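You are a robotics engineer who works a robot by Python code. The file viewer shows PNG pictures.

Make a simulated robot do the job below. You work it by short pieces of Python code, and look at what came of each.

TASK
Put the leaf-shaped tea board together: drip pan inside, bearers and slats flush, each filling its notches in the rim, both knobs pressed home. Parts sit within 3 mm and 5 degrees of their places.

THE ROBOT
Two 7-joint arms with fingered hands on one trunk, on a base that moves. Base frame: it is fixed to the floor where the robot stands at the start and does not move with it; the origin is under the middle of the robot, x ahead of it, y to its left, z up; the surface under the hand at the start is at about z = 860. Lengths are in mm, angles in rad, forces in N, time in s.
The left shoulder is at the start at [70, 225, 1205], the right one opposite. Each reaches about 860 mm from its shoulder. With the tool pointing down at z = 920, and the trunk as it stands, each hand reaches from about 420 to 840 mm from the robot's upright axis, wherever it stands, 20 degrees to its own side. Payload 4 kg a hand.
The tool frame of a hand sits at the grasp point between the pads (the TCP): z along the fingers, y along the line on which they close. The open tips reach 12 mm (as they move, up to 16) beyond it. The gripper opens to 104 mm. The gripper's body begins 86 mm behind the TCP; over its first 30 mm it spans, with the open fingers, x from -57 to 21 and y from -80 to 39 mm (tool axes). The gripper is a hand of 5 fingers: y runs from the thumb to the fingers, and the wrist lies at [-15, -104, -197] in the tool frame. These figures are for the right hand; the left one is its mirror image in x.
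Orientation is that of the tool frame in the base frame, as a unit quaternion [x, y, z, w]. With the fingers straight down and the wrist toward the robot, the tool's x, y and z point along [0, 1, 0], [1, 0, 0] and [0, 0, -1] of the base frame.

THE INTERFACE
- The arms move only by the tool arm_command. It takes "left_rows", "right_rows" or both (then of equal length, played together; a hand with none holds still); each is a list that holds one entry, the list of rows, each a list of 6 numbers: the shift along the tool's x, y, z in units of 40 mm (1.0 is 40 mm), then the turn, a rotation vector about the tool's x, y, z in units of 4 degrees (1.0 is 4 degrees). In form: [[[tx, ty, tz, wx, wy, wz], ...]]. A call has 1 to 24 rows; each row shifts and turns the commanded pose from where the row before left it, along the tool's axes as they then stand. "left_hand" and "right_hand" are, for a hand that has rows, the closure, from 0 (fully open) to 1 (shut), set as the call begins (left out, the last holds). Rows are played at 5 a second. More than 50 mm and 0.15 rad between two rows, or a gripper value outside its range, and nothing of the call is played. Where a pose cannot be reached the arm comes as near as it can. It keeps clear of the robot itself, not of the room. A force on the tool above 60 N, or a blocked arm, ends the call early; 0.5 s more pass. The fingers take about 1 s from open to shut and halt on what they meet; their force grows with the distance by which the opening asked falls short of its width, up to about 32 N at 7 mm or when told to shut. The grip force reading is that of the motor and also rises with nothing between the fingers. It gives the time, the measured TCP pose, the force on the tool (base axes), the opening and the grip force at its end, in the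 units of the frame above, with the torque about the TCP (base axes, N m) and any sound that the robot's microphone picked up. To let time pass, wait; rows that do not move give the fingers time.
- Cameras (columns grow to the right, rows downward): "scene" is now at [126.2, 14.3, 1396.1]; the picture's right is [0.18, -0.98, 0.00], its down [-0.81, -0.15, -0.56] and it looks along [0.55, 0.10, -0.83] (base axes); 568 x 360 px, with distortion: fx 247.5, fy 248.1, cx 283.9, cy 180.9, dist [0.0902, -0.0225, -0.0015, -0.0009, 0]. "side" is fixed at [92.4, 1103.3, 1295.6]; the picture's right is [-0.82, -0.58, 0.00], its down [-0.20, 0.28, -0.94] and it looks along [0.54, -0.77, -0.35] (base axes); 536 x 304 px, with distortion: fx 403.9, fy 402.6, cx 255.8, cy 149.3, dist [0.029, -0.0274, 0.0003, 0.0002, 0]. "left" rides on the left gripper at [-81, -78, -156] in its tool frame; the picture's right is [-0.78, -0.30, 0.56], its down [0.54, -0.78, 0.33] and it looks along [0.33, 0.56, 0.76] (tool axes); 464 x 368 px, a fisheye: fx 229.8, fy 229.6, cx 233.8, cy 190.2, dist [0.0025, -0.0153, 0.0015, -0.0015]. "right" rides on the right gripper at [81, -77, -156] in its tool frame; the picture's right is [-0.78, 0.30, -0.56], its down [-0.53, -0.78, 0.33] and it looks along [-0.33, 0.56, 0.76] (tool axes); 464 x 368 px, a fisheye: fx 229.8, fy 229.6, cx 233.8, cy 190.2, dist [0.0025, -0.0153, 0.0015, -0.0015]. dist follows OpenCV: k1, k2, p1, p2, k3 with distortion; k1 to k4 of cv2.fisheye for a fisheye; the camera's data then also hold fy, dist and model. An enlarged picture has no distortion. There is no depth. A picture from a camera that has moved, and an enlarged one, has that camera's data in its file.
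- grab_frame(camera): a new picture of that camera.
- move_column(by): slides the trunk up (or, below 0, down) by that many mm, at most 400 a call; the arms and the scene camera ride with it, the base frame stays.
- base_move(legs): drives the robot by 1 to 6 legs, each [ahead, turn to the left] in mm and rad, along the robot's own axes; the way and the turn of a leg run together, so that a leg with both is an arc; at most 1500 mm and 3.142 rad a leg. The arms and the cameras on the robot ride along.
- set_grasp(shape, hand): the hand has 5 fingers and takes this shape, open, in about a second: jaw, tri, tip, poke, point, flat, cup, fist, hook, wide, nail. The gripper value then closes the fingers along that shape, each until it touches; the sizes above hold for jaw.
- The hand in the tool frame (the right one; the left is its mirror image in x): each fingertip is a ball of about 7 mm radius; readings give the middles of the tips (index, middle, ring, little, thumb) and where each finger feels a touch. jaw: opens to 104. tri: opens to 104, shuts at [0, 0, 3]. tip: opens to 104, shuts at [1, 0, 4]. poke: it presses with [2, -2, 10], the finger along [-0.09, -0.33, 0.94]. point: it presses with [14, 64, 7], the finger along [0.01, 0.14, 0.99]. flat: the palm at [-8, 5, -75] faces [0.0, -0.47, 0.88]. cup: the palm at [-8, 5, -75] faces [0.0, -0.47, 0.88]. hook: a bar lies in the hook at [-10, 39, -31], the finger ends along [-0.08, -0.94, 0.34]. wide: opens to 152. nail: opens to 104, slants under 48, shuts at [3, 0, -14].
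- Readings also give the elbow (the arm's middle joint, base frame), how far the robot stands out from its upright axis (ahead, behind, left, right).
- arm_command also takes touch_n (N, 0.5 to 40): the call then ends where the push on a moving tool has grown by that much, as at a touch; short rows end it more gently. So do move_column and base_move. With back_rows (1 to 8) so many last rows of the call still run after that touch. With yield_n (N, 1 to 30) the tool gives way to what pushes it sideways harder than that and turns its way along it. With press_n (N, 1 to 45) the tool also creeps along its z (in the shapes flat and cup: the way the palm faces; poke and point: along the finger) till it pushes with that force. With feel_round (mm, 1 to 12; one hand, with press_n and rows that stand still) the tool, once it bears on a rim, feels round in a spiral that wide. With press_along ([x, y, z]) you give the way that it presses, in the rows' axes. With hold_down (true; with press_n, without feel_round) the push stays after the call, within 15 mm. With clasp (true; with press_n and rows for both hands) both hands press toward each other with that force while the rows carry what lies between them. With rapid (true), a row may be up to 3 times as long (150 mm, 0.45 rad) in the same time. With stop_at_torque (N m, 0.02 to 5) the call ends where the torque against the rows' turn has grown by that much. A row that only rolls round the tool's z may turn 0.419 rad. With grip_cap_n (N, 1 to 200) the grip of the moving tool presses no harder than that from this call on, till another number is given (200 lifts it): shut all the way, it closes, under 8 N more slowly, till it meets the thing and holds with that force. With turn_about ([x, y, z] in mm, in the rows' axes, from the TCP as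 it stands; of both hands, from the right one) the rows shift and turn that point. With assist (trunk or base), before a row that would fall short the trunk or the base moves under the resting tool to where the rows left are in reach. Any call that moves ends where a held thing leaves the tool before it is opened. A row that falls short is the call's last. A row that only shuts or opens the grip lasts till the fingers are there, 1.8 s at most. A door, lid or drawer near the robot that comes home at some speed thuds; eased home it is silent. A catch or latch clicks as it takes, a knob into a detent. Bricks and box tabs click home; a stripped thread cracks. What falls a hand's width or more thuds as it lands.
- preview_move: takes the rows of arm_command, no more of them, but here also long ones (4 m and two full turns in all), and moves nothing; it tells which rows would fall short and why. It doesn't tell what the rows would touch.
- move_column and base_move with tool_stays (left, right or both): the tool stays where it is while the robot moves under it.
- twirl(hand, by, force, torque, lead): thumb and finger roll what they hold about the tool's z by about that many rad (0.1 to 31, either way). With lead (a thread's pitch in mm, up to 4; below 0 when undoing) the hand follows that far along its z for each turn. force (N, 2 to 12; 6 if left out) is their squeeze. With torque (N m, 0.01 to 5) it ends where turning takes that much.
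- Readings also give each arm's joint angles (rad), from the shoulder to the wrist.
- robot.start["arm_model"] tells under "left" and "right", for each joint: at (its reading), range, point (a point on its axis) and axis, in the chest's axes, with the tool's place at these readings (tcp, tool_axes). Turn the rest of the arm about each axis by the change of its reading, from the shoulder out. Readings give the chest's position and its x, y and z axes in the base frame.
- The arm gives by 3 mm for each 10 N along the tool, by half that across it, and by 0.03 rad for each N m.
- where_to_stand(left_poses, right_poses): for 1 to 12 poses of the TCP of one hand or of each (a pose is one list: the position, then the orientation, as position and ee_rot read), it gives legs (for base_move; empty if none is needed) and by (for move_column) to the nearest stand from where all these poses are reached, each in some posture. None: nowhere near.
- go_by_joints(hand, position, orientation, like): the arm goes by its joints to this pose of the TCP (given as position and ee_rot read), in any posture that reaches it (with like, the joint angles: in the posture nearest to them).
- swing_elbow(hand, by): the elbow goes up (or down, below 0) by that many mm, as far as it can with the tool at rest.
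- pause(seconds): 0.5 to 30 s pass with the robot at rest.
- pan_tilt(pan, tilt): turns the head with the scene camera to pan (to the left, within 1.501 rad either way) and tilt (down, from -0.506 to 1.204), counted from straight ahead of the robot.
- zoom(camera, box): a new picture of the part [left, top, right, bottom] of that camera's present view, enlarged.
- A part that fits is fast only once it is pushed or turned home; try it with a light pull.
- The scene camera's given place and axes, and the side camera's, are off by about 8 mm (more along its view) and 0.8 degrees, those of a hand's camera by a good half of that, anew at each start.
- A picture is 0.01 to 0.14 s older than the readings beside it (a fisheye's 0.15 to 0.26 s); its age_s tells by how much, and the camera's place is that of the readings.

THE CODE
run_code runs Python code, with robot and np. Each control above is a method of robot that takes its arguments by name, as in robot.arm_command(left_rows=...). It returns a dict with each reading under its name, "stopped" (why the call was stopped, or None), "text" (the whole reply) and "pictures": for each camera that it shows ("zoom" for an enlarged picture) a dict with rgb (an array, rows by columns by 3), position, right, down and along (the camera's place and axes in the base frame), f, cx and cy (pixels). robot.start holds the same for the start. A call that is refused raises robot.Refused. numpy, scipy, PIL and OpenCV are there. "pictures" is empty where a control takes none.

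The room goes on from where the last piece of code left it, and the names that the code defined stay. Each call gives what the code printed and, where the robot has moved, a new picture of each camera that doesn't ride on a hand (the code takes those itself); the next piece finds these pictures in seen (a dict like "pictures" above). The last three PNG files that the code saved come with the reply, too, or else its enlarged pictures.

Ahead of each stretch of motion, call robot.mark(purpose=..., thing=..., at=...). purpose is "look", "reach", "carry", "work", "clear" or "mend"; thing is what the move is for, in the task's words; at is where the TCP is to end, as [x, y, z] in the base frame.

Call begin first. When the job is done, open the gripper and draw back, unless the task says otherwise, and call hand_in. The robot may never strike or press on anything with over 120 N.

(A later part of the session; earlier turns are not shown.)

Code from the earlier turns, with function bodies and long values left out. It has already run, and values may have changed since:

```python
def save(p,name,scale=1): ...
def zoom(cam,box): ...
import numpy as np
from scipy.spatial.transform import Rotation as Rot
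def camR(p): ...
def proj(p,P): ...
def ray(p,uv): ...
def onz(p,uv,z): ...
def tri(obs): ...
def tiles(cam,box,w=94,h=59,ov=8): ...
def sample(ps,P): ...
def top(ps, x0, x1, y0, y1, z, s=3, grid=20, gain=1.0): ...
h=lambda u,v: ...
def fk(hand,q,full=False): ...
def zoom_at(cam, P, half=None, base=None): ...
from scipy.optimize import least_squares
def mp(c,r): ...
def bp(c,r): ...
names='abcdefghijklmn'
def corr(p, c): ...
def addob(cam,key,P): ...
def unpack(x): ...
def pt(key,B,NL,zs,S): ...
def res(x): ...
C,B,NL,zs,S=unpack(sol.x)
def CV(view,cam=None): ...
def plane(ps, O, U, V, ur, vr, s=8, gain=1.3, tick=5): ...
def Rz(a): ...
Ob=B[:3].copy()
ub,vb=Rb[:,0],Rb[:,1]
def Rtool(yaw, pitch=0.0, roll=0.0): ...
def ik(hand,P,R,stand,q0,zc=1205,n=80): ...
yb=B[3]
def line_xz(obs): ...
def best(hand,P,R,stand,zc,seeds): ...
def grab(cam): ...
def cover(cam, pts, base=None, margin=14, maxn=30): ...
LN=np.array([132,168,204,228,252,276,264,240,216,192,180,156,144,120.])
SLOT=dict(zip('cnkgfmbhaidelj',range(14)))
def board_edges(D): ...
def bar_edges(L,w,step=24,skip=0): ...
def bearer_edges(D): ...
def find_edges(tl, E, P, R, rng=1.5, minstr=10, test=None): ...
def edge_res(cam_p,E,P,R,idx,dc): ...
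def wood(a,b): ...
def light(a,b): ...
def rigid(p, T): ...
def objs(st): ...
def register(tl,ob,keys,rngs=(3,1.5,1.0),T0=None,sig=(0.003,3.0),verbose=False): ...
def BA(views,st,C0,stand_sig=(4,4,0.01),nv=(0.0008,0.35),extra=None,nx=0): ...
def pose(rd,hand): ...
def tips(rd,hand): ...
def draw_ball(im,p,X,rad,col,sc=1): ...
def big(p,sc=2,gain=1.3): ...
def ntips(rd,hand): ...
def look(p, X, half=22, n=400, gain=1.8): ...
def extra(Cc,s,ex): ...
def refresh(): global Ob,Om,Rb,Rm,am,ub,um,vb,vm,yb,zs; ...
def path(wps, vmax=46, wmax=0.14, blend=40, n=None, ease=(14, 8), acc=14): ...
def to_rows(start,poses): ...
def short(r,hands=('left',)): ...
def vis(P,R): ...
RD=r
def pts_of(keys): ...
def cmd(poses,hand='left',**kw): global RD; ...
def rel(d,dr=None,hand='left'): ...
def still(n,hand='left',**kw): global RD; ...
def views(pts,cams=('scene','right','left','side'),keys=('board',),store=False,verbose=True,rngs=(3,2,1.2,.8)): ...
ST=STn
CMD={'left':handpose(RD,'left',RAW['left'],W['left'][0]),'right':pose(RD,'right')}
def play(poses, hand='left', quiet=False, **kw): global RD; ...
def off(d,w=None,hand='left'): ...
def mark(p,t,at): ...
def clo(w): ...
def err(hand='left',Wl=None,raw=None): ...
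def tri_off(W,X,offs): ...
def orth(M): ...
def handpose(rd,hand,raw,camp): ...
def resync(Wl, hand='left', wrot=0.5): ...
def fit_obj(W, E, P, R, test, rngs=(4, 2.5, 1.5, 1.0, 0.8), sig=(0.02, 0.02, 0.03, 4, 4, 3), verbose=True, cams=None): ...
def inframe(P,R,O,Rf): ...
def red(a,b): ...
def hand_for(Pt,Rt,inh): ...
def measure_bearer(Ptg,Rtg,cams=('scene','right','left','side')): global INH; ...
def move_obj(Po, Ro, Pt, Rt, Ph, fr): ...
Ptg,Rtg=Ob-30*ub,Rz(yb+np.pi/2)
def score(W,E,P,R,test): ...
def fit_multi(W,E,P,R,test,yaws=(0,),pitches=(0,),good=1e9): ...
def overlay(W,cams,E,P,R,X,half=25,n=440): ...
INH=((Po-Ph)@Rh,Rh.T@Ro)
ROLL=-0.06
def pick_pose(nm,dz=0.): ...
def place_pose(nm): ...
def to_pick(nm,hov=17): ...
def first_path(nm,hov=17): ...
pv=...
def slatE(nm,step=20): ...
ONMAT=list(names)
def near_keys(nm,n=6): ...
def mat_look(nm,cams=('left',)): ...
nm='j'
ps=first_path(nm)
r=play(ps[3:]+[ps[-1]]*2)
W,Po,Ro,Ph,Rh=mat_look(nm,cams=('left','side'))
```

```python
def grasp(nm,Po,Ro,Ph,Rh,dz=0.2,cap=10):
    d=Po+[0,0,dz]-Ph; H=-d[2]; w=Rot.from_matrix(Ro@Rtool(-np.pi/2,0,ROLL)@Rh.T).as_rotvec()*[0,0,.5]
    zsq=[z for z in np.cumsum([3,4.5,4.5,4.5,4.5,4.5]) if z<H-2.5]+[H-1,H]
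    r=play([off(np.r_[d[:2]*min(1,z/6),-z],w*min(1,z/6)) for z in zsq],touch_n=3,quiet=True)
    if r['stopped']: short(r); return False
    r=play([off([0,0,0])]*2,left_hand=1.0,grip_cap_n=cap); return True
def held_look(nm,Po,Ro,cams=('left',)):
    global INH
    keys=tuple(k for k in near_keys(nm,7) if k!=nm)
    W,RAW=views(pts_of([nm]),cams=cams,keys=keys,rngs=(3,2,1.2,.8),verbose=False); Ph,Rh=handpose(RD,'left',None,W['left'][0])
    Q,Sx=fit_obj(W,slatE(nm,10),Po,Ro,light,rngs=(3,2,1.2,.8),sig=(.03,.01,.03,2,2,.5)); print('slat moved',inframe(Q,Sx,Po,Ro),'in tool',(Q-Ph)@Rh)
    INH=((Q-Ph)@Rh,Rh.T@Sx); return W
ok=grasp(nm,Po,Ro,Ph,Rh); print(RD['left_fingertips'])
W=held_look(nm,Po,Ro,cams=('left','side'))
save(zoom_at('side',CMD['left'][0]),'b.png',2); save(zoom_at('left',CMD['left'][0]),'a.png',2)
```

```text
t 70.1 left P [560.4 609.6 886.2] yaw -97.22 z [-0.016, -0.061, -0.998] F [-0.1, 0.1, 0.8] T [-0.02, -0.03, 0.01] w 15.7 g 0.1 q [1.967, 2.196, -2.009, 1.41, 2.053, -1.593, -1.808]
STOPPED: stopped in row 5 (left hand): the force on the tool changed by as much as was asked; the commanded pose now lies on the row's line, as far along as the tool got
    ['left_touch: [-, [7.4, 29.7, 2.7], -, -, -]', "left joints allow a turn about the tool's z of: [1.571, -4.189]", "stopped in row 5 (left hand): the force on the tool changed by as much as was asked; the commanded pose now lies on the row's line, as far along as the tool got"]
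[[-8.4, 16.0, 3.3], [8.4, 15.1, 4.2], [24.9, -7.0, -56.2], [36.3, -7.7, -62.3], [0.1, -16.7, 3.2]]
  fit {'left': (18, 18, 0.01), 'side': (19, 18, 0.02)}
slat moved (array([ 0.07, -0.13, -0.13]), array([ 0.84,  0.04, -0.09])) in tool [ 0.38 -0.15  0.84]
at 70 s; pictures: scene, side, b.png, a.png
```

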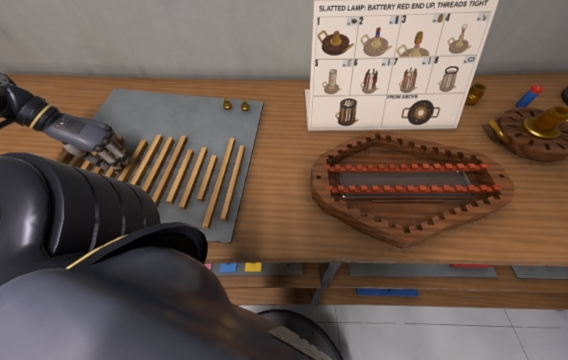

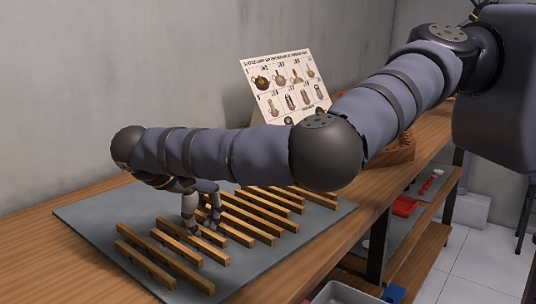

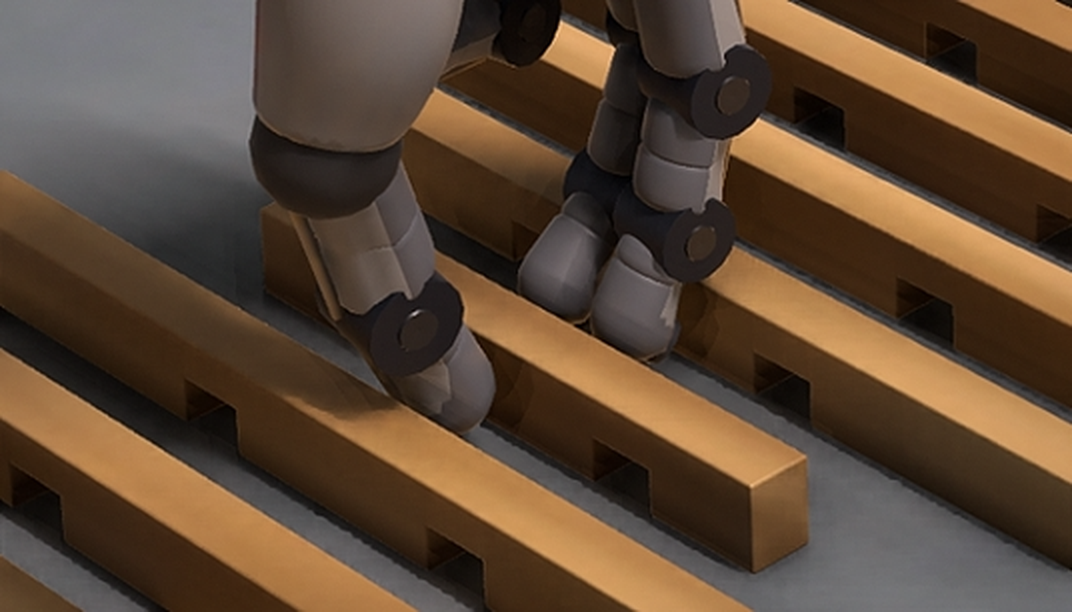

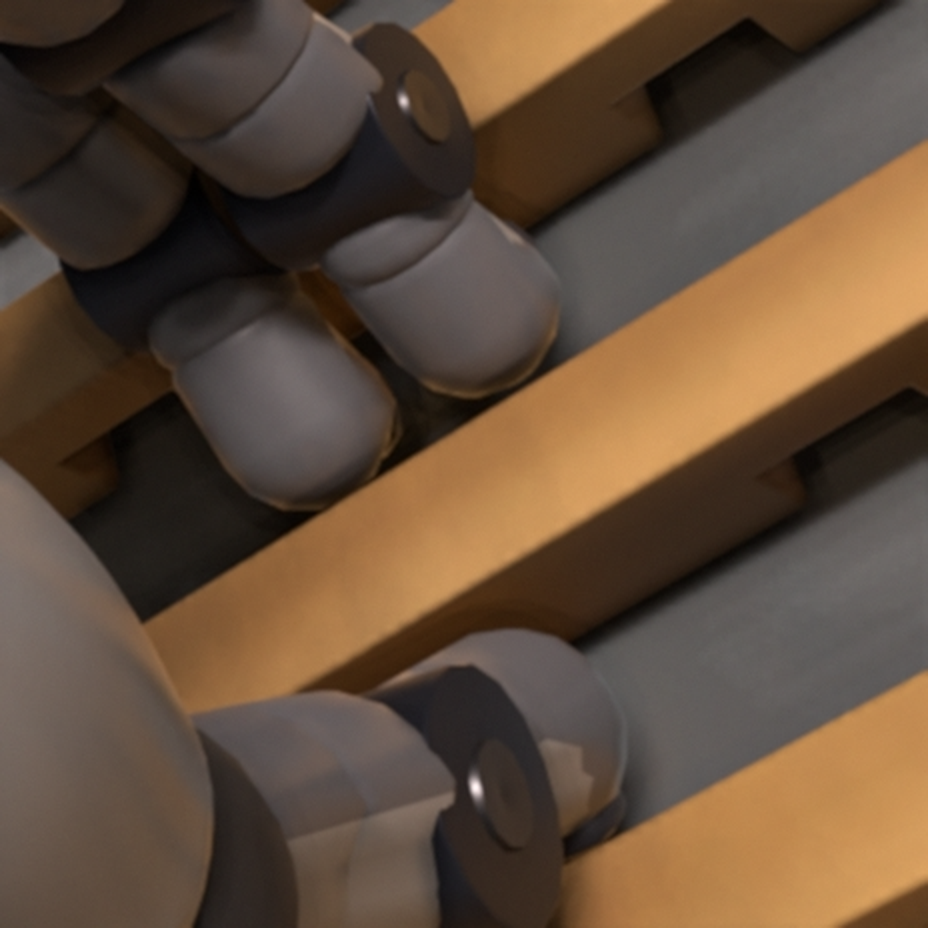

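```python
Ph,Rh=handpose(RD,'left',None,W['left'][0]); CMD['left']=(Ph.copy(),CMD['left'][1])
r=play([off([0,0,0])]*2,left_hand=1.0,grip_cap_n=10); print(RD['left_fingertips'])
W=held_look(nm,Po,Ro,cams=('left','side')); print(np.degrees(Rot.from_matrix(INH[1]).as_euler('xyz')))
save(zoom_at('side',CMD['left'][0]),'b.png',2); save(zoom_at('left',CMD['left'][0]),'a.png',2)
```

```text
t 71.2 left P [560.5 609.5 886. ] yaw -97.33 z [-0.016, -0.059, -0.998] F [0.4, -0.4, 0.5] T [0.01, -0.01, -0.01] w 9.0 g 9.1 q [1.967, 2.196, -2.009, 1.41, 2.053, -1.593, -1.808]
    ['left_mean force: [0.18, 0.11, 0.15]', 'left_touch: [[-8.6, 6.2, 3.9], [9.3, 5.4, 3.1], -, -, [0.6, -6.6, 2.6]]', 'right_mean force: [-0.04, -0.06, -0.2]', "left joints allow a turn about the tool's z of: [1.571, -4.189]"]
[[-9.5, 10.9, 3.6], [9.2, 11.6, 3.6], [24.5, -7.0, -58.4], [35.7, -7.5, -65.3], [-0.3, -11.0, 3.7]]
  fit {'left': (17, 16, 0.04), 'side': (17, 17, 0.06)}
slat moved (array([-0.16,  0.04,  0.29]), array([1.34, 0.02, 0.67])) in tool [ 0.18 -0.27  0.13]
[-175.04    0.45   -0.53]
at 71 s; pictures: scene, side, b.png, a.png
```

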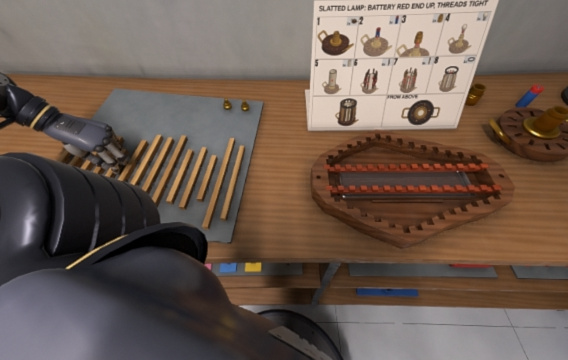

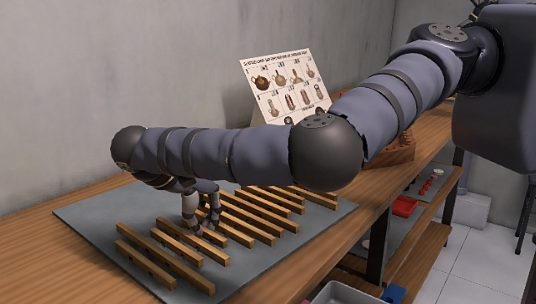

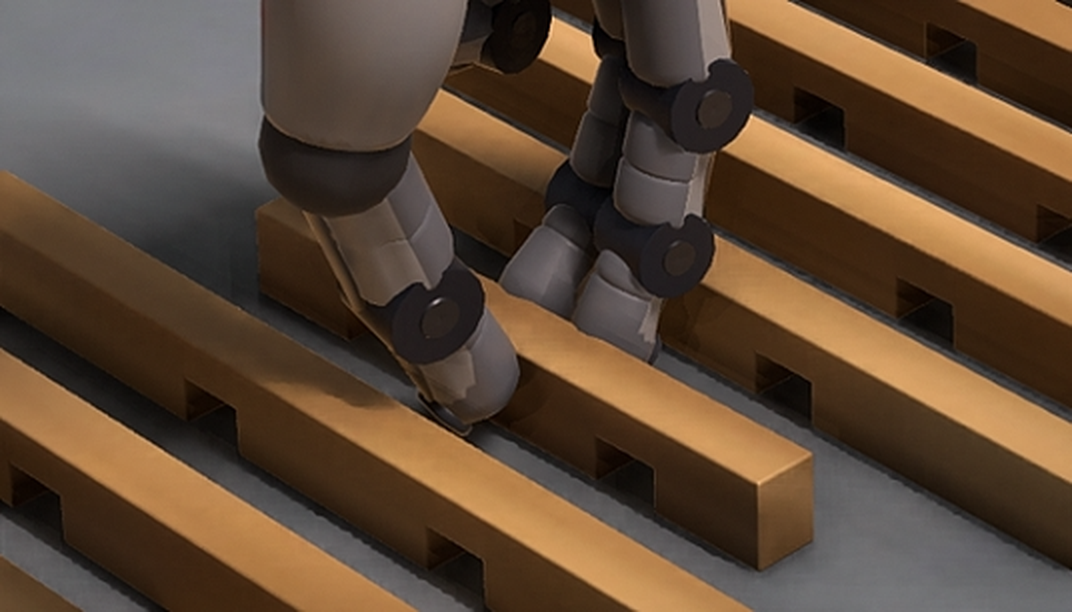

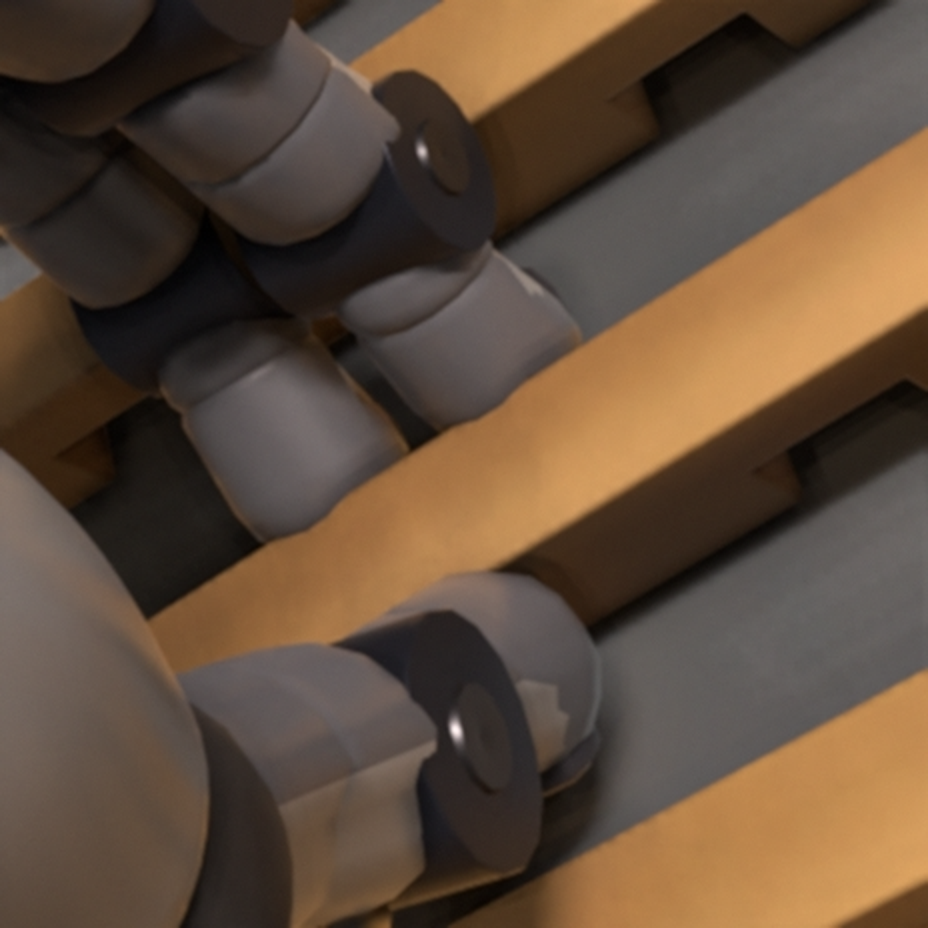

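```python
def play_settle(ps,n=3,**kw):
    if len(ps)+n<=24: return play(ps+[ps[-1]]*n,**kw)
    r=play(ps,quiet=True,**kw)
    if r['stopped']: short(r); return r
    return play([ps[-1]]*n)
def slat_look(nm,cams=('scene','right','left'),guess=None):
    global INH
    Ptg,Rtg=place_pose(nm); E=slatE(nm,12); Pc,Rc=CMD['left']; Pg_,Rg_=(Pc+Rc@INH[0],Rc@INH[1]) if guess is None else guess
    W,RAW=views(E[0]@Rg_.T+Pg_,cams=cams,rngs=(4,3,2,1.2,.8),verbose=False)
    err('left',W['left']); Ph,Rh=handpose(RD,'left',None,W['left'][0])
    if guess is None: Pg_,Rg_=Ph+Rh@INH[0],Rh@INH[1]
    Po,Ro=fit_obj(W,E,Pg_,Rg_,lightw,rngs=(3,2.5,1.5,1,.8),sig=(.03,.02,.03,3,3,2))
    L=LN[SLOT[nm]]/2; print('slat vs place',inframe(Po,Ro,Ptg,Rtg),'ends',((Po+np.outer([L,-L],Ro[:,0])-Ptg)@Rtg).round(2).tolist())
    new=((Po-Ph)@Rh,Rh.T@Ro); print('slip in hand',new[0]-INH[0],np.degrees(Rot.from_matrix(new[1]@INH[1].T).as_rotvec())); INH=new
    save(overlay(W,['scene','left','right','right'],E,Po,Ro,[Po+Ro[:,0]*s*(L-8)-[0,0,8] for s in (-1,-1,-1,1)],half=22,n=340),'a.png')
    return W,Po,Ro,Ph,Rh
def lightw(a,b): return a[0]>1.3*a[2] and a[1]>0.62*a[0] and a[0]>50
def carry(nm,gap=6):
    Ptg,Rtg=place_pose(nm); Pe,Re=hand_for(Ptg+[0,0,15.6+gap],Rtg,INH); P,R=CMD['left']
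    mark('carry','slat',Pe-[0,0,12+gap])
    ps=path([(P,R),(np.r_[P[:2],946],R),(np.r_[Pe[:2],950],Re),(Pe,Re)],blend=[38,22],ease=(9,5),vmax=49,acc=15)
    ONMAT.remove(nm); return play_settle(ps)
r=carry(nm)
W,Po,Ro,Ph,Rh=slat_look(nm)
```

```text
t 77.1 left P [ 500.1 -265.7  929.2] yaw -91.69 z [-0.013, -0.09, -0.996] F [1.1, 0.0, -0.8] T [0.03, -0.03, 0.01] w 10.1 g 10.1 q [1.55, 0.037, -1.852, 0.983, 1.744, -0.592, -0.031]
    ['left_mean force: [0.05, 0.07, -0.06]', 'left_touch: [[-7.3, 5.9, 3.0], [7.7, 6.0, 3.3], -, -, [0.2, -6.4, 2.7]]', 'right_mean force: [-0.15, 0.07, 0.06]', "left joints allow a turn about the tool's z of: [0.524, 0.0]"]
read-cmd [1.16 0.58 1.65] [-0.2   0.22 -0.11]  cam-cmd [-0.45 -0.64  1.55] [-0.29  0.01 -0.16]
  fit {'scene': (13, 13, 0.1), 'right': (11, 11, 0.16), 'left': (12, 12, 0.07)}
slat vs place (array([ 1.17, -0.75, 23.18]), array([-1.37,  1.89, -2.34])) ends [[61.09, -3.22, 21.23], [-58.75, 1.72, 25.13]]
slip in hand [ 1.61  0.09 -0.04] [-1.09 -2.06  2.01]
at 77 s; pictures: scene, side, a.png
```

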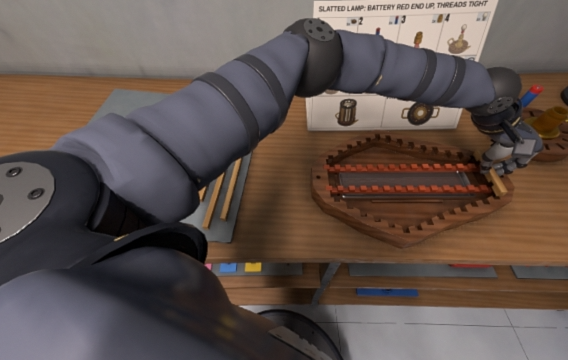

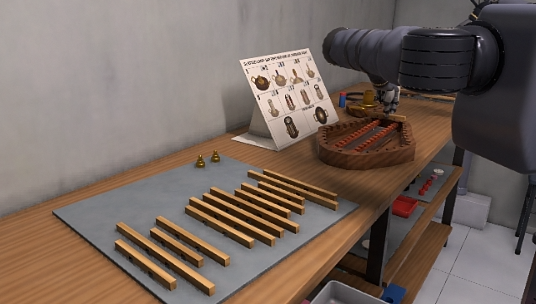

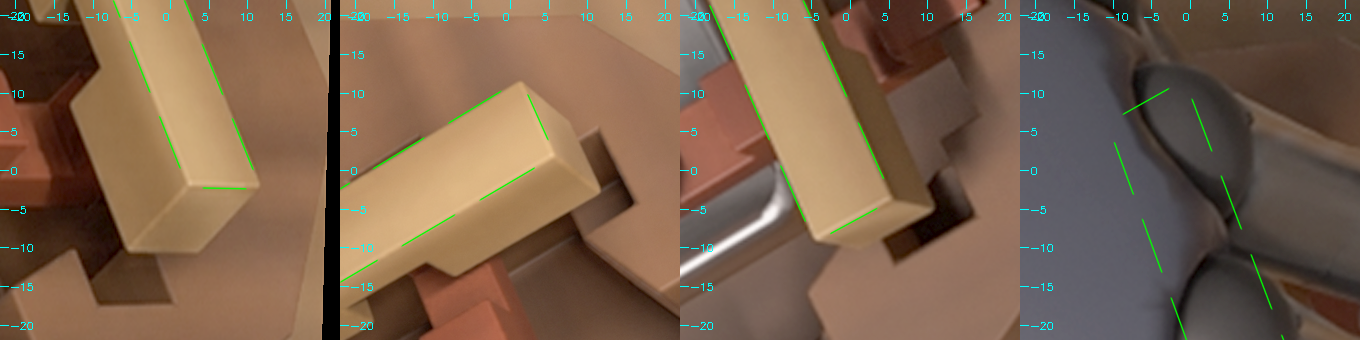

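```python
SH=15.2
def slatE3(nm,P,R,o,sh=None,step=12):
    sh=sh or SH; L=LN[SLOT[nm]]+ST['D']['sl']; w=ST['D']['sw']; c=(o-P)@R; E=[list(e) for e in zip(*bar_edges(L,w,step))]
    for s in (1,-1):
        if s*c[1]>w/2+0.12*c[2]:
            for u in np.linspace(-L/2+7,L/2-7,int(L/step)+1):
                if abs(abs(u)-30)>11.5: E.append([[u,s*w/2,-sh],[1,0,0],[0,0,-1],4])
        if s*c[0]>L/2+0.12*c[2]:
            E.append([[s*L/2,0,-sh],[0,1,0],[0,0,-1],3.5])
            for t in (1,-1):
                for zz in (-4.5,-10.5): E.append([[s*L/2,t*w/2,zz],[0,0,1],[0,t,0],2.5])
        elif abs(c[1])>w/2+0.12*c[2]:
            for zz in (-4.5,-10.5): E.append([[s*L/2,np.sign(c[1])*w/2,zz],[0,0,1],[s,0,0],2.5])
    return [np.array([e[k] for e in E],float) for k in range(4)]
def fit_slat(W,nm,P,R,rngs=(3,2.5,1.5,1,.8),sig=(.03,.03,.04,3,3,2),sh=None,verbose=True):
    x=np.zeros(6); sig=np.array(sig,float); ps=lambda x:(P+R@x[3:],R@Rot.from_rotvec(x[:3]).as_matrix())
    Es={c:slatE3(nm,P,R,W[c][0]['position'],sh) for c in W}
    for rg in rngs:
        ms={c:find_edges(W[c],Es[c],*ps(x),rg,test=lightw,minstr=8) for c in W}; cs=[c for c in W if len(ms[c][0])]
        f=lambda x:np.concatenate([edge_res(W[c][0],Es[c],*ps(x),ms[c][0],ms[c][1])/0.15 for c in cs]+[x/sig*.5])
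        s=least_squares(f,x,loss='cauchy',f_scale=1.5 if rg<2 else 4,x_scale=[.003]*3+[1]*3); x=s.x
    st={c:(len(ms[c][0]),int((abs(rr:=edge_res(W[c][0],Es[c],*ps(x),ms[c][0],ms[c][1]))<.35).sum()),round(float(np.median(abs(rr))),2)) for c in cs}
    if verbose: print('  fit',st,'cost %.1f'%s.cost)
    return (*ps(x),sum(v[1] for v in st.values()))
def report(nm,Po,Ro):
    Ptg,Rtg=place_pose(nm); L=LN[SLOT[nm]]/2
    print('slat vs place',*inframe(Po,Ro,Ptg,Rtg),'bottom ends',((Po+np.outer([L,-L],Ro[:,0])-SH*Ro[:,2]-Ptg)@Rtg).round(2).tolist())
def show_slat(W,nm,Po,Ro,name='a.png'):
    L=LN[SLOT[nm]]/2; out=[]
    for c,s in (('scene',-1),('left',-1),('right',1),('side',1)):
        if c in W: out.append(overlay(W,[c],slatE3(nm,Po,Ro,W[c][0]['position']),Po,Ro,[Po+Ro[:,0]*s*(L-8)-[0,0,8]],half=22,n=340))
    save(np.hstack(out),name)
W,RAW=views(slatE(nm)[0]@Ro.T+Po,verbose=True)
for sh in (14.6,15,15.4,15.8):
    Q,Sx,n=fit_slat(W,nm,Po,Ro,sh=sh); print(sh,end=' '); report(nm,Q,Sx)
Q,Sx,n=fit_slat(W,nm,Po,Ro); show_slat(W,nm,Q,Sx)
```

```text
scene 5 n 87 inl 85 mad 0.046 T [ 0.02 -0.02 -0.04] [-0.66 -0.32  0.04]
right 5 n 57 inl 50 mad 0.064 T [ 0.09  0.13 -0.17] [-0.12 -1.2  -0.12]
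left 7 n 34 inl 31 mad 0.077 T [-0.17 -0.04 -0.14] [-2.11 -1.4  -0.68]
side 2 n 93 inl 86 mad 0.078 T [-0.02  0.01 -0.11] [ 1.3  -1.09 -0.75]
  fit {'scene': (23, 20, 0.14), 'right': (16, 14, 0.23), 'left': (20, 19, 0.04), 'side': (29, 23, 0.1)} cost 54.3
14.6 slat vs place [ 1.32 -0.74 23.18] [-0.67  1.79 -2.39] bottom ends [[60.76, -3.42, 6.13], [-59.08, 1.6, 9.85]]
  fit {'scene': (23, 21, 0.11), 'right': (16, 14, 0.21), 'left': (21, 20, 0.04), 'side': (29, 24, 0.12)} cost 45.9
15 slat vs place [ 1.32 -0.75 23.18] [-0.98  1.83 -2.37] bottom ends [[60.75, -3.49, 6.1], [-59.09, 1.5, 9.88]]
  fit {'scene': (23, 21, 0.1), 'right': (16, 16, 0.19), 'left': (20, 20, 0.07), 'side': (29, 23, 0.12)} cost 43.8
15.4 slat vs place [ 1.34 -0.77 23.22] [-1.38  1.82 -2.36] bottom ends [[60.77, -3.61, 6.16], [-59.07, 1.37, 9.92]]
  fit {'scene': (23, 19, 0.11), 'right': (17, 16, 0.18), 'left': (20, 20, 0.14), 'side': (27, 21, 0.14)} cost 50.2
15.8 slat vs place [ 1.38 -0.81 23.2 ] [-1.68  1.83 -2.38] bottom ends [[60.8, -3.77, 6.13], [-59.03, 1.28, 9.9]]
  fit {'scene': (23, 22, 0.09), 'right': (16, 16, 0.2), 'left': (20, 20, 0.05), 'side': (29, 24, 0.1)} cost 41.6
at 77 s; pictures: a.png
```

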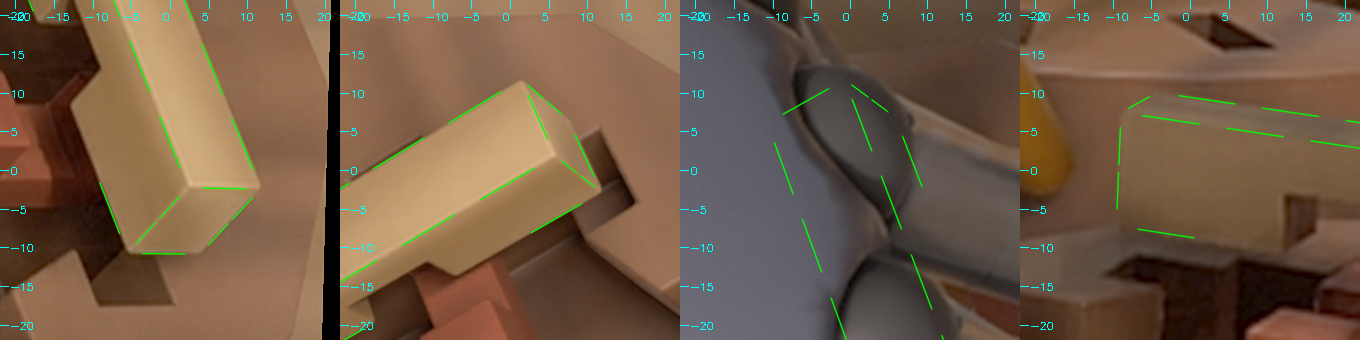

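```python
Po,Ro=Q,Sx; Ph,Rh=handpose(RD,'left',None,W['left'][0]); INH=((Po-Ph)@Rh,Rh.T@Ro)
def slat_look(nm,cams=('scene','right','left','side'),guess=None,show=True):
    global INH
    E=slatE(nm,12); Pc,Rc=CMD['left']; Pg_,Rg_=(Pc+Rc@INH[0],Rc@INH[1]) if guess is None else guess
    W,RAW=views(np.vstack([E[0]@Rg_.T+Pg_,E[0]@Rg_.T+Pg_-[0,0,15]]),cams=cams,rngs=(4,3,2,1.2,.8),verbose=False)
    err('left',W['left']); Ph,Rh=handpose(RD,'left',None,W['left'][0])
    if guess is None: Pg_,Rg_=Ph+Rh@INH[0],Rh@INH[1]
    o=[fit_slat(W,nm,Pg_,Rg_@Rot.from_rotvec(np.radians([0,a,b])).as_matrix(),rngs=(4,3,2,1.2,.8),verbose=False) for a,b in ((0,0),(1.5,-1.5),(-1.5,1.5),(1.5,1.5),(-1.5,-1.5))]
    Po,Ro,n=max(o,key=lambda t:t[2]); Po,Ro,n=fit_slat(W,nm,Po,Ro,rngs=(1.5,1,.8)); report(nm,Po,Ro)
    new=((Po-Ph)@Rh,Rh.T@Ro); print('slip in hand',new[0]-INH[0],np.degrees(Rot.from_matrix(new[1]@INH[1].T).as_rotvec())); INH=new
    if show: show_slat(W,nm,Po,Ro)
    return W,Po,Ro,Ph,Rh
Ptg,Rtg=place_pose(nm)
ps=move_obj(Po,Ro,Ptg+[0,0,SH+2],Rtg,Ph,[(.5,.3),(.9,.8),1])
print(robot.preview_move(left_rows=[to_rows(CMD['left'],ps+[(ps[-1][0]-[0,0,14],ps[-1][1])])])['text'].split('\n')[0])
r=play_settle(ps)
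W,Po,Ro,Ph,Rh=slat_look(nm)
```

```text
every row is in reach
t 78.3 left P [ 498.3 -265.8  921.3] yaw -89.69 z [0.016, -0.066, -0.998] F [0.9, 0.0, -1.3] T [-0.01, 0.03, -0.01] w 9.1 g 9.9 q [1.571, 0.016, -1.908, 0.998, 1.681, -0.579, 0.089]
    ['left_mean force: [0.07, -0.05, -0.41]', 'left_touch: [[-8.9, 6.1, 2.9], [8.9, 6.0, 4.5], -, -, [-0.3, -6.6, 2.2]]', 'right_mean force: [0.09, 0.27, -0.02]', "left joints allow a turn about the tool's z of: [0.698, 0.0]"]
read-cmd [ 0.68 -0.22 -0.19] [-0.01  0.55 -0.35]  cam-cmd [-0.53 -1.1   0.88] [-0.31  0.31 -0.35]
  fit {'scene': (22, 20, 0.08), 'right': (15, 13, 0.13), 'left': (18, 18, 0.05), 'side': (28, 27, 0.08)} cost 26.5
slat vs place [-0.42 -0.5  16.11] [-0.04  1.37  0.18] bottom ends [[59.2, -0.32, -0.52], [-60.77, -0.7, 2.34]]
slip in hand [-0.36 -0.01  0.38] [ 0.01 -1.04 -0.44]
at 78 s; pictures: scene, side, a.png
```

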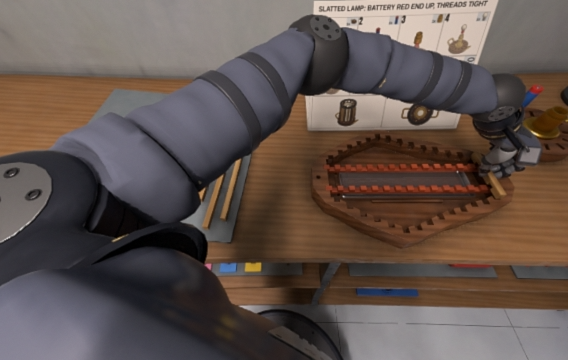

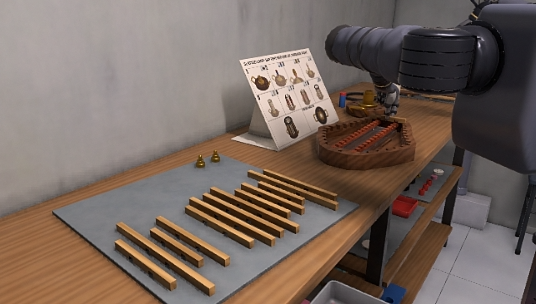

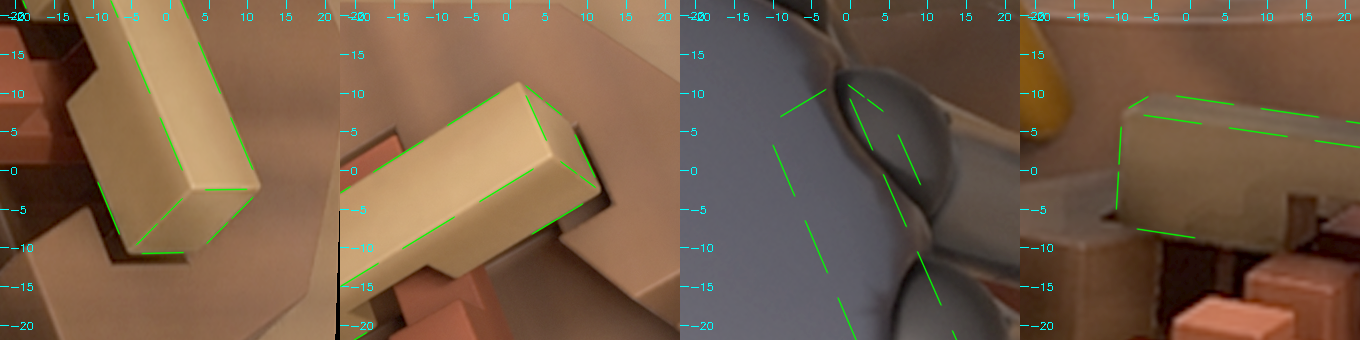

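```python
def insert(nm,Po,Ro,Ph,top,lead=True,du=-0.15,dv=0.1):
    Ptg,Rtg=place_pose(nm); h0=(Po-Ptg)[2]
    al=move_obj(Po,Ro,Ptg+Rtg@[du,dv,h0],Rtg,Ph,[1])[0]; H=h0-top
    zsq=[z for z in np.cumsum([1.5,2.5,3.5,4,4,4]) if z<H-1.5]+[H]
    return [al]+[(al[0]-[0,0,z],al[1]) for z in zsq]
ps=insert(nm,Po,Ro,Ph,9.9)
r=play(ps+[ps[-1]]*3,touch_n=3)
W,Po,Ro,Ph,Rh=slat_look(nm)
```

```text
t 79.9 left P [ 498.  -264.2  917.3] yaw -89.85 z [0.04, -0.066, -0.997] F [0.4, -1.5, 0.1] T [0.01, 0.0, 0.01] w 9.3 g 10.1 q [1.576, 0.014, -1.932, 1.018, 1.642, -0.562, 0.127]
    ['left_mean force: [0.81, -1.34, 0.2]', 'left_touch: [[-9.1, 5.4, 2.9], [7.9, 6.1, 2.7], -, -, [0.5, -5.8, 2.7]]', 'right_mean force: [0.35, 0.14, 0.59]', "left joints allow a turn about the tool's z of: [0.0, 0.0]"]
read-cmd [0.11 0.78 2.06] [-0.01  0.53 -0.24]  cam-cmd [-1.04 -0.61  2.23] [-0.27  0.36 -0.31]
  fit {'scene': (22, 20, 0.09), 'right': (15, 13, 0.13), 'left': (19, 19, 0.06), 'side': (26, 22, 0.13)} cost 39.3
slat vs place [-0.55  0.51 11.41] [-0.91  0.3  -0.12] bottom ends [[59.37, 0.15, -4.1], [-60.63, 0.39, -3.48]]
slip in hand [ 0.13  0.08 -0.15] [-0.94 -0.27  0.11]
at 80 s; pictures: scene, side, a.png
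```

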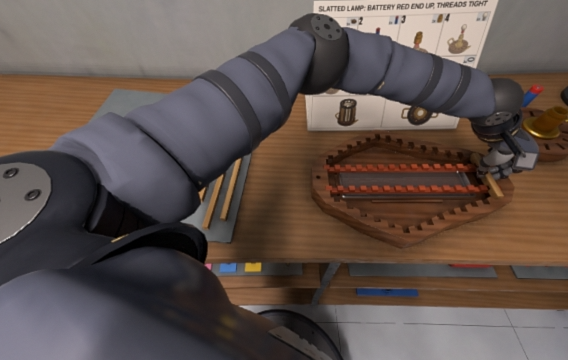

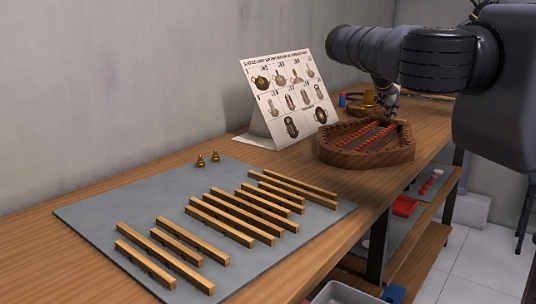

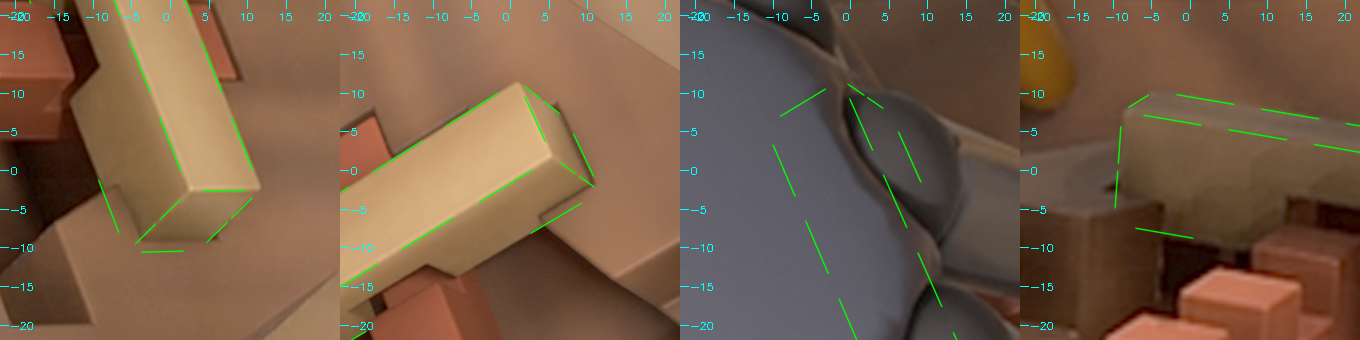

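```python
r=play([off(Rtg@[0.7,-0.4,-0.8])]*2,quiet=True)
mark('clear','slat',CMD['left'][0]+[0,0,20])
r=play([off([0,0,0])]*2+[off([0,0,3]),off([0,0,10]),off([0,0,10]),off([0,0,10])],left_hand=clo(17))
def seat_look(nm,cams=('scene','right','left','side'),show=True):
    Ptg,Rtg=place_pose(nm); E=slatE(nm,12)
    W,RAW=views(E[0]@Rtg.T+Ptg,cams=cams,rngs=(3,2,1.2,.8),verbose=False); err('left',W['left']) if 'left' in W else None
    o=[fit_obj(W,E,Ptg+[0,0,z],Rtg@Rot.from_rotvec([0,p/(LN[SLOT[nm]]/2),0]).as_matrix(),lightw,rngs=(2,1.2,.8),sig=(.02,.02,.01,1,1,2),verbose=False) for z,p in ((0,0),(7.5,0),(3.7,3.7),(3.7,-3.7))]
    sc=[score(W,E,*a,lightw) for a in o]; Po,Ro=o[int(np.argmax(sc))]; L=LN[SLOT[nm]]/2
    print('seat',nm,sc,*inframe(Po,Ro,Ptg,Rtg),'top ends',((Po+np.outer([L,-L],Ro[:,0])-Ptg)@Rtg).round(2).tolist())
    if show: save(np.hstack([overlay(W,[c],E,Po,Ro,[Po+Ro[:,0]*s*(L-12)],half=25,n=340) for c,s in (('scene',-1),('left',-1),('right',1),('side',1)) if c in W]),'b.png')
    return W,Po,Ro
W,Po,Ro=seat_look(nm)
```

```text
t 82.7 left P [ 499.7 -265.2  925.5] yaw -89.85 z [0.042, -0.068, -0.997] F [-1.3, 0.2, -0.1] T [0.0, -0.01, 0.01] w 16.5 g 0.0 q [1.587, 0.017, -1.916, 1.018, 1.648, -0.579, 0.119]
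    ['left_mean force: [0.0, -0.21, 0.27]', 'right_mean force: [0.02, -0.23, -0.27]', "left joints allow a turn about the tool's z of: [0.698, 0.0]"]
read-cmd [1.11 0.19 1.06] [-0.13  0.42 -0.24]  cam-cmd [-0.88 -0.89  1.91] [-0.46  0.39 -0.33]
seat j [65, 16, 23, 64] [-0.63 -0.05  0.03] [-0.17 -0.02  0.08] top ends [[59.37, 0.03, 0.05], [-60.63, -0.13, 0.01]]
at 83 s; pictures: scene, side, b.png
```

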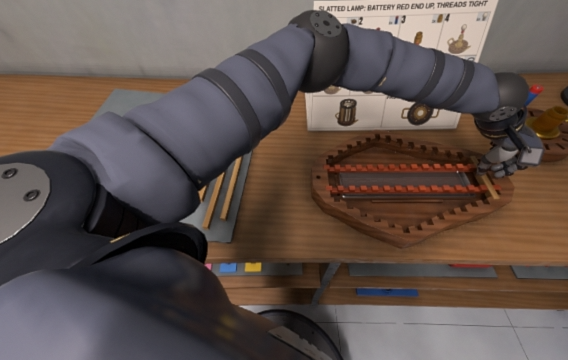

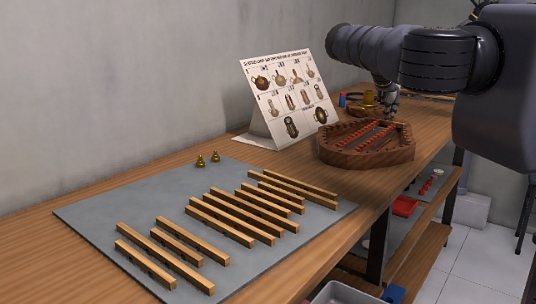

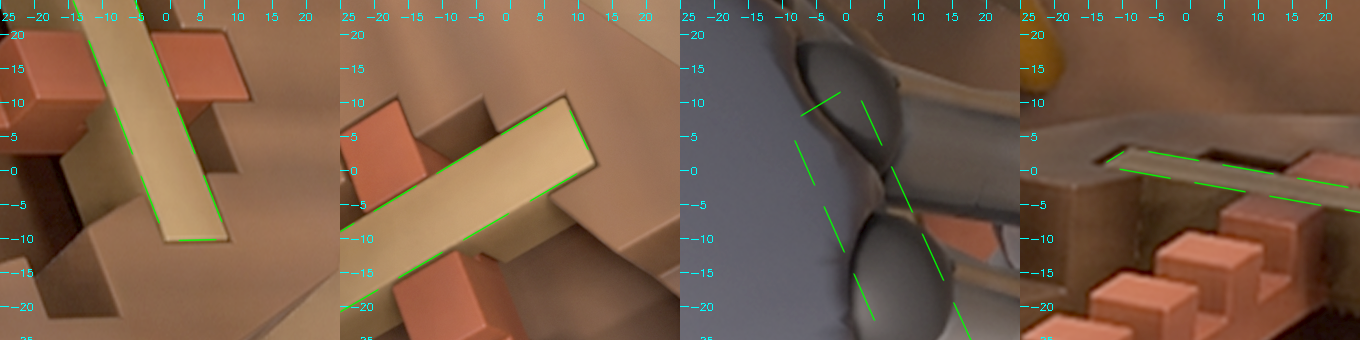

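```python
ob=objs(ST)
def go_pick(nm,hov=16):
    P,R=CMD['left']; Pb,Rg=pick_pose(nm,hov)
    mark('reach','slat',pick_pose(nm)[0])
    ps=path([(P,R),(np.r_[P[:2],max(P[2]+6,940)],R),(np.r_[Pb[:2],935],Rg),(Pb,Rg)],blend=[15,28],ease=(16,7),vmax=49,acc=15)
    return play_settle(ps,n=2)
nm='l'
r=go_pick(nm)
W,Po,Ro,Ph,Rh=mat_look(nm,cams=('left',))
save(zoom_at('side',Ph),'b.png',2)
```

```text
t 88.3 left P [572.3 674.  903.6] yaw -97.22 z [-0.008, -0.056, -0.998] F [0.7, 0.3, 0.8] T [0.03, 0.02, 0.01] w 16.5 g 0.0 q [1.885, 2.105, -1.943, 1.133, 2.11, -1.709, -1.984]
    ['left_mean force: [0.31, 0.47, -0.18]', 'right_mean force: [0.13, -0.11, -0.05]', "left joints allow a turn about the tool's z of: [1.222, -1.745]"]
left 11 n 51 inl 47 mad 0.065 T [ 0.03  0.08 -0.1 ] [-2.01 -2.25 -0.62]
read-cmd [2.83 0.88 2.8 ] [ 0.22 -0.    0.22]  cam-cmd [ 0.78 -0.59  2.8 ] [0.09 0.12 0.06]
  fit {'left': (11, 11, 0.04)}
slat moved (array([ 0.08,  0.04, -0.02]), array([ 0.01, -0.  , -0.02])) hand vs slat [ 0.07 -0.14 -0.08] [ 0.77 -0.52 18.82]
at 88 s; pictures: scene, side, b.png
```

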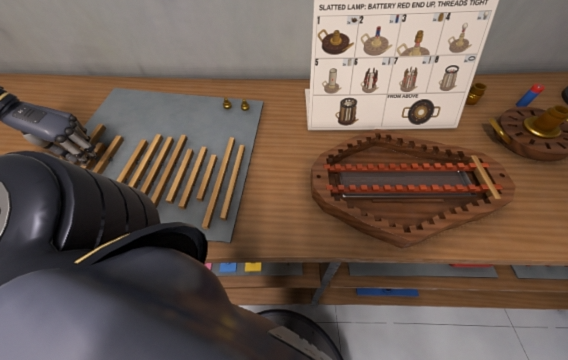

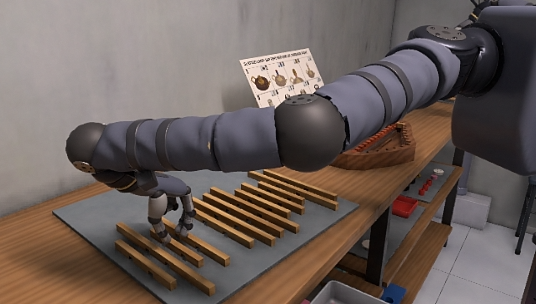

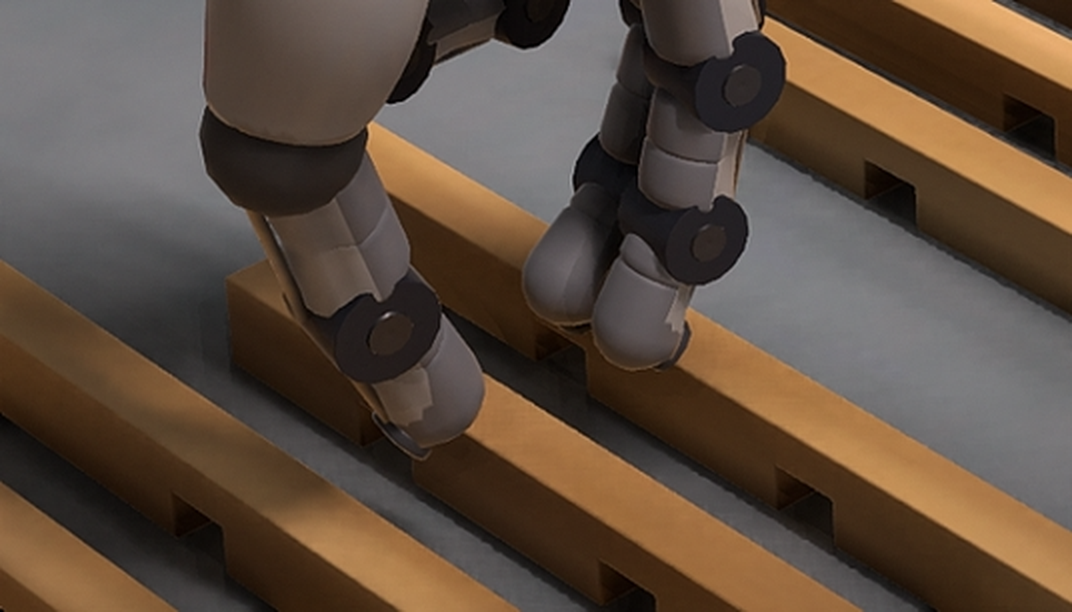

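```python
def grasp(nm,Po,Ro,Ph,Rh,dz=1.0,opening=8.0):
    d=Po+[0,0,dz]-Ph; H=-d[2]; w=Rot.from_matrix(Ro@Rtool(-np.pi/2,0,ROLL)@Rh.T).as_rotvec()*[0,0,.5]
    zsq=[z for z in np.cumsum([3,4.5,4.5,4.5,4.5,4.5]) if z<H-2.5]+[H-1,H]
    ps=[off(np.r_[d[:2]*min(1,z/6),-z],w*min(1,z/6)) for z in zsq]
    r=play(ps,touch_n=3,quiet=True)
    if r['stopped']:
        short(r)
        if 'row %d '%len(ps) not in r['stopped'] and 'row %d '%(len(ps)-1) not in r['stopped']: return False
        CMD['left']=(ps[-1][0]+[0,0,.3],ps[-1][1])
    r=play([off([0,0,0])]*2,left_hand=clo(opening),grip_cap_n=200); return True
def carry(nm,gap=None):
    gap=gap or 4+LN[SLOT[nm]]/2*0.03
    Ptg,Rtg=place_pose(nm); Pe,Re=hand_for(Ptg+[0,0,SH+gap],Rtg,INH); P,R=CMD['left']
    mark('carry','slat',Pe-[0,0,8+gap])
    ps=path([(P,R),(np.r_[P[:2],946],R),(np.r_[Pe[:2],950],Re),(Pe,Re)],blend=[38,22],ease=(9,5),vmax=49,acc=15)
    ONMAT.remove(nm); return play_settle(ps)
ok=grasp(nm,Po,Ro,Ph,Rh)
if ok:
    W=held_look(nm,Po,Ro); print(RD['left_fingertips'])
    CMD['left']=(handpose(RD,'left',None,W['left'][0])[0],CMD['left'][1])
    save(zoom_at('side',CMD['left'][0]),'b.png',2)
```

```text
t 90.8 left P [569.8 676.2 885. ] yaw -97.33 z [-0.01, -0.055, -0.998] F [-1.2, -0.2, 0.4] T [0.02, -0.03, 0.01] w 10.7 g 14.4 q [1.918, 2.098, -2.014, 1.1, 2.114, -1.682, -2.026]
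    ['left_mean force: [-0.03, 0.0, 0.85]', 'left_touch: [[-8.6, 6.6, 3.1], [9.0, 8.1, 2.5], -, -, [0.4, -3.2, 2.5]]', 'right_mean force: [-0.33, -0.1, 0.15]', "left joints allow a turn about the tool's z of: [1.222, -1.571]"]
  fit {'left': (17, 17, 0.01)}
slat moved (array([ 1.51, -0.01, -0.08]), array([ 1.71, -0.23, -4.42])) in tool [ 2.09  1.22 -0.28]
[[-8.7, 11.0, 3.4], [9.2, 13.1, 3.0], [25.0, -7.0, -64.4], [36.0, -7.3, -68.6], [0.9, -9.0, 0.8]]
at 91 s; pictures: scene, side, b.png
```

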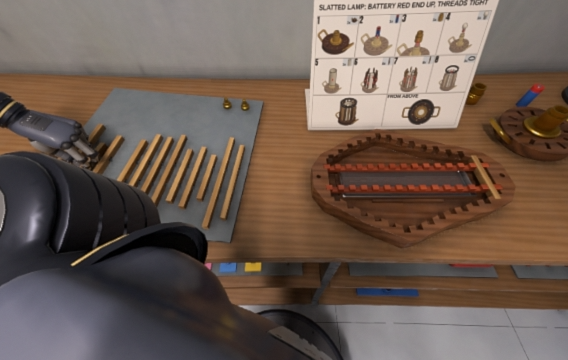

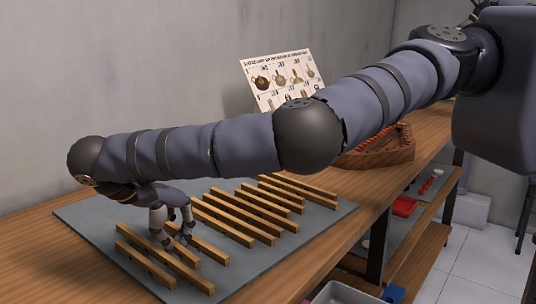

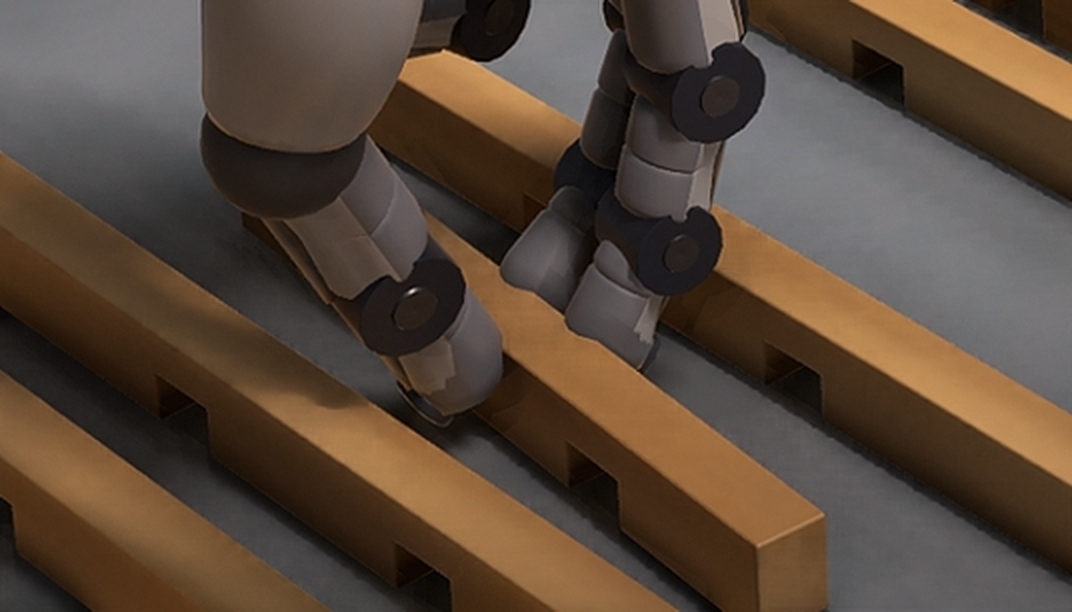

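```python
mark('carry','slat',place_pose(nm)[0]+[0,0,9])
r=play([off([0,0,0]),off([0,0,3]),off([0,0,9]),off([0,0,12]),off([0,0,12]),off([0,0,12])],left_hand=1.0,grip_cap_n=9); print(RD['left_fingertips'])
Pc,Rc=CMD['left']; W=held_look(nm,Pc+Rc@INH[0],Rc@INH[1],cams=('left','side')); print(np.degrees(Rot.from_matrix(INH[1]).as_euler('xyz')))
save(zoom_at('side',CMD['left'][0]),'b.png',2)
```

```text
t 92.3 left P [569.3 675.7 896.4] yaw -97.33 z [-0.012, -0.055, -0.998] F [0.1, -0.5, 0.2] T [-0.01, 0.02, -0.02] w 12.1 g 8.6 q [1.894, 2.105, -1.967, 1.122, 2.11, -1.7, -2.002]
    ['left_mean force: [0.3, 0.14, -0.09]', 'left_touch: [[-8.1, 6.9, 3.0], [9.5, 6.2, 2.2], -, -, [0.1, -4.7, 1.8]]', 'right_mean force: [0.18, -0.09, 0.2]', "left joints allow a turn about the tool's z of: [1.222, -1.745]"]
[[-7.8, 12.8, 3.1], [9.7, 11.6, 2.8], [25.5, -4.4, -65.4], [37.1, -6.1, -70.1], [0.4, -10.6, 2.3]]
  fit {'left': (17, 16, 0.03), 'side': (18, 18, 0.04)}
slat moved (array([ 0.05, -0.52, -1.09]), array([-2.2, -0.1,  6.9])) in tool [2.85 0.8  0.91]
[-177.43    0.79   -2.25]
at 92 s; pictures: scene, side, b.png
```

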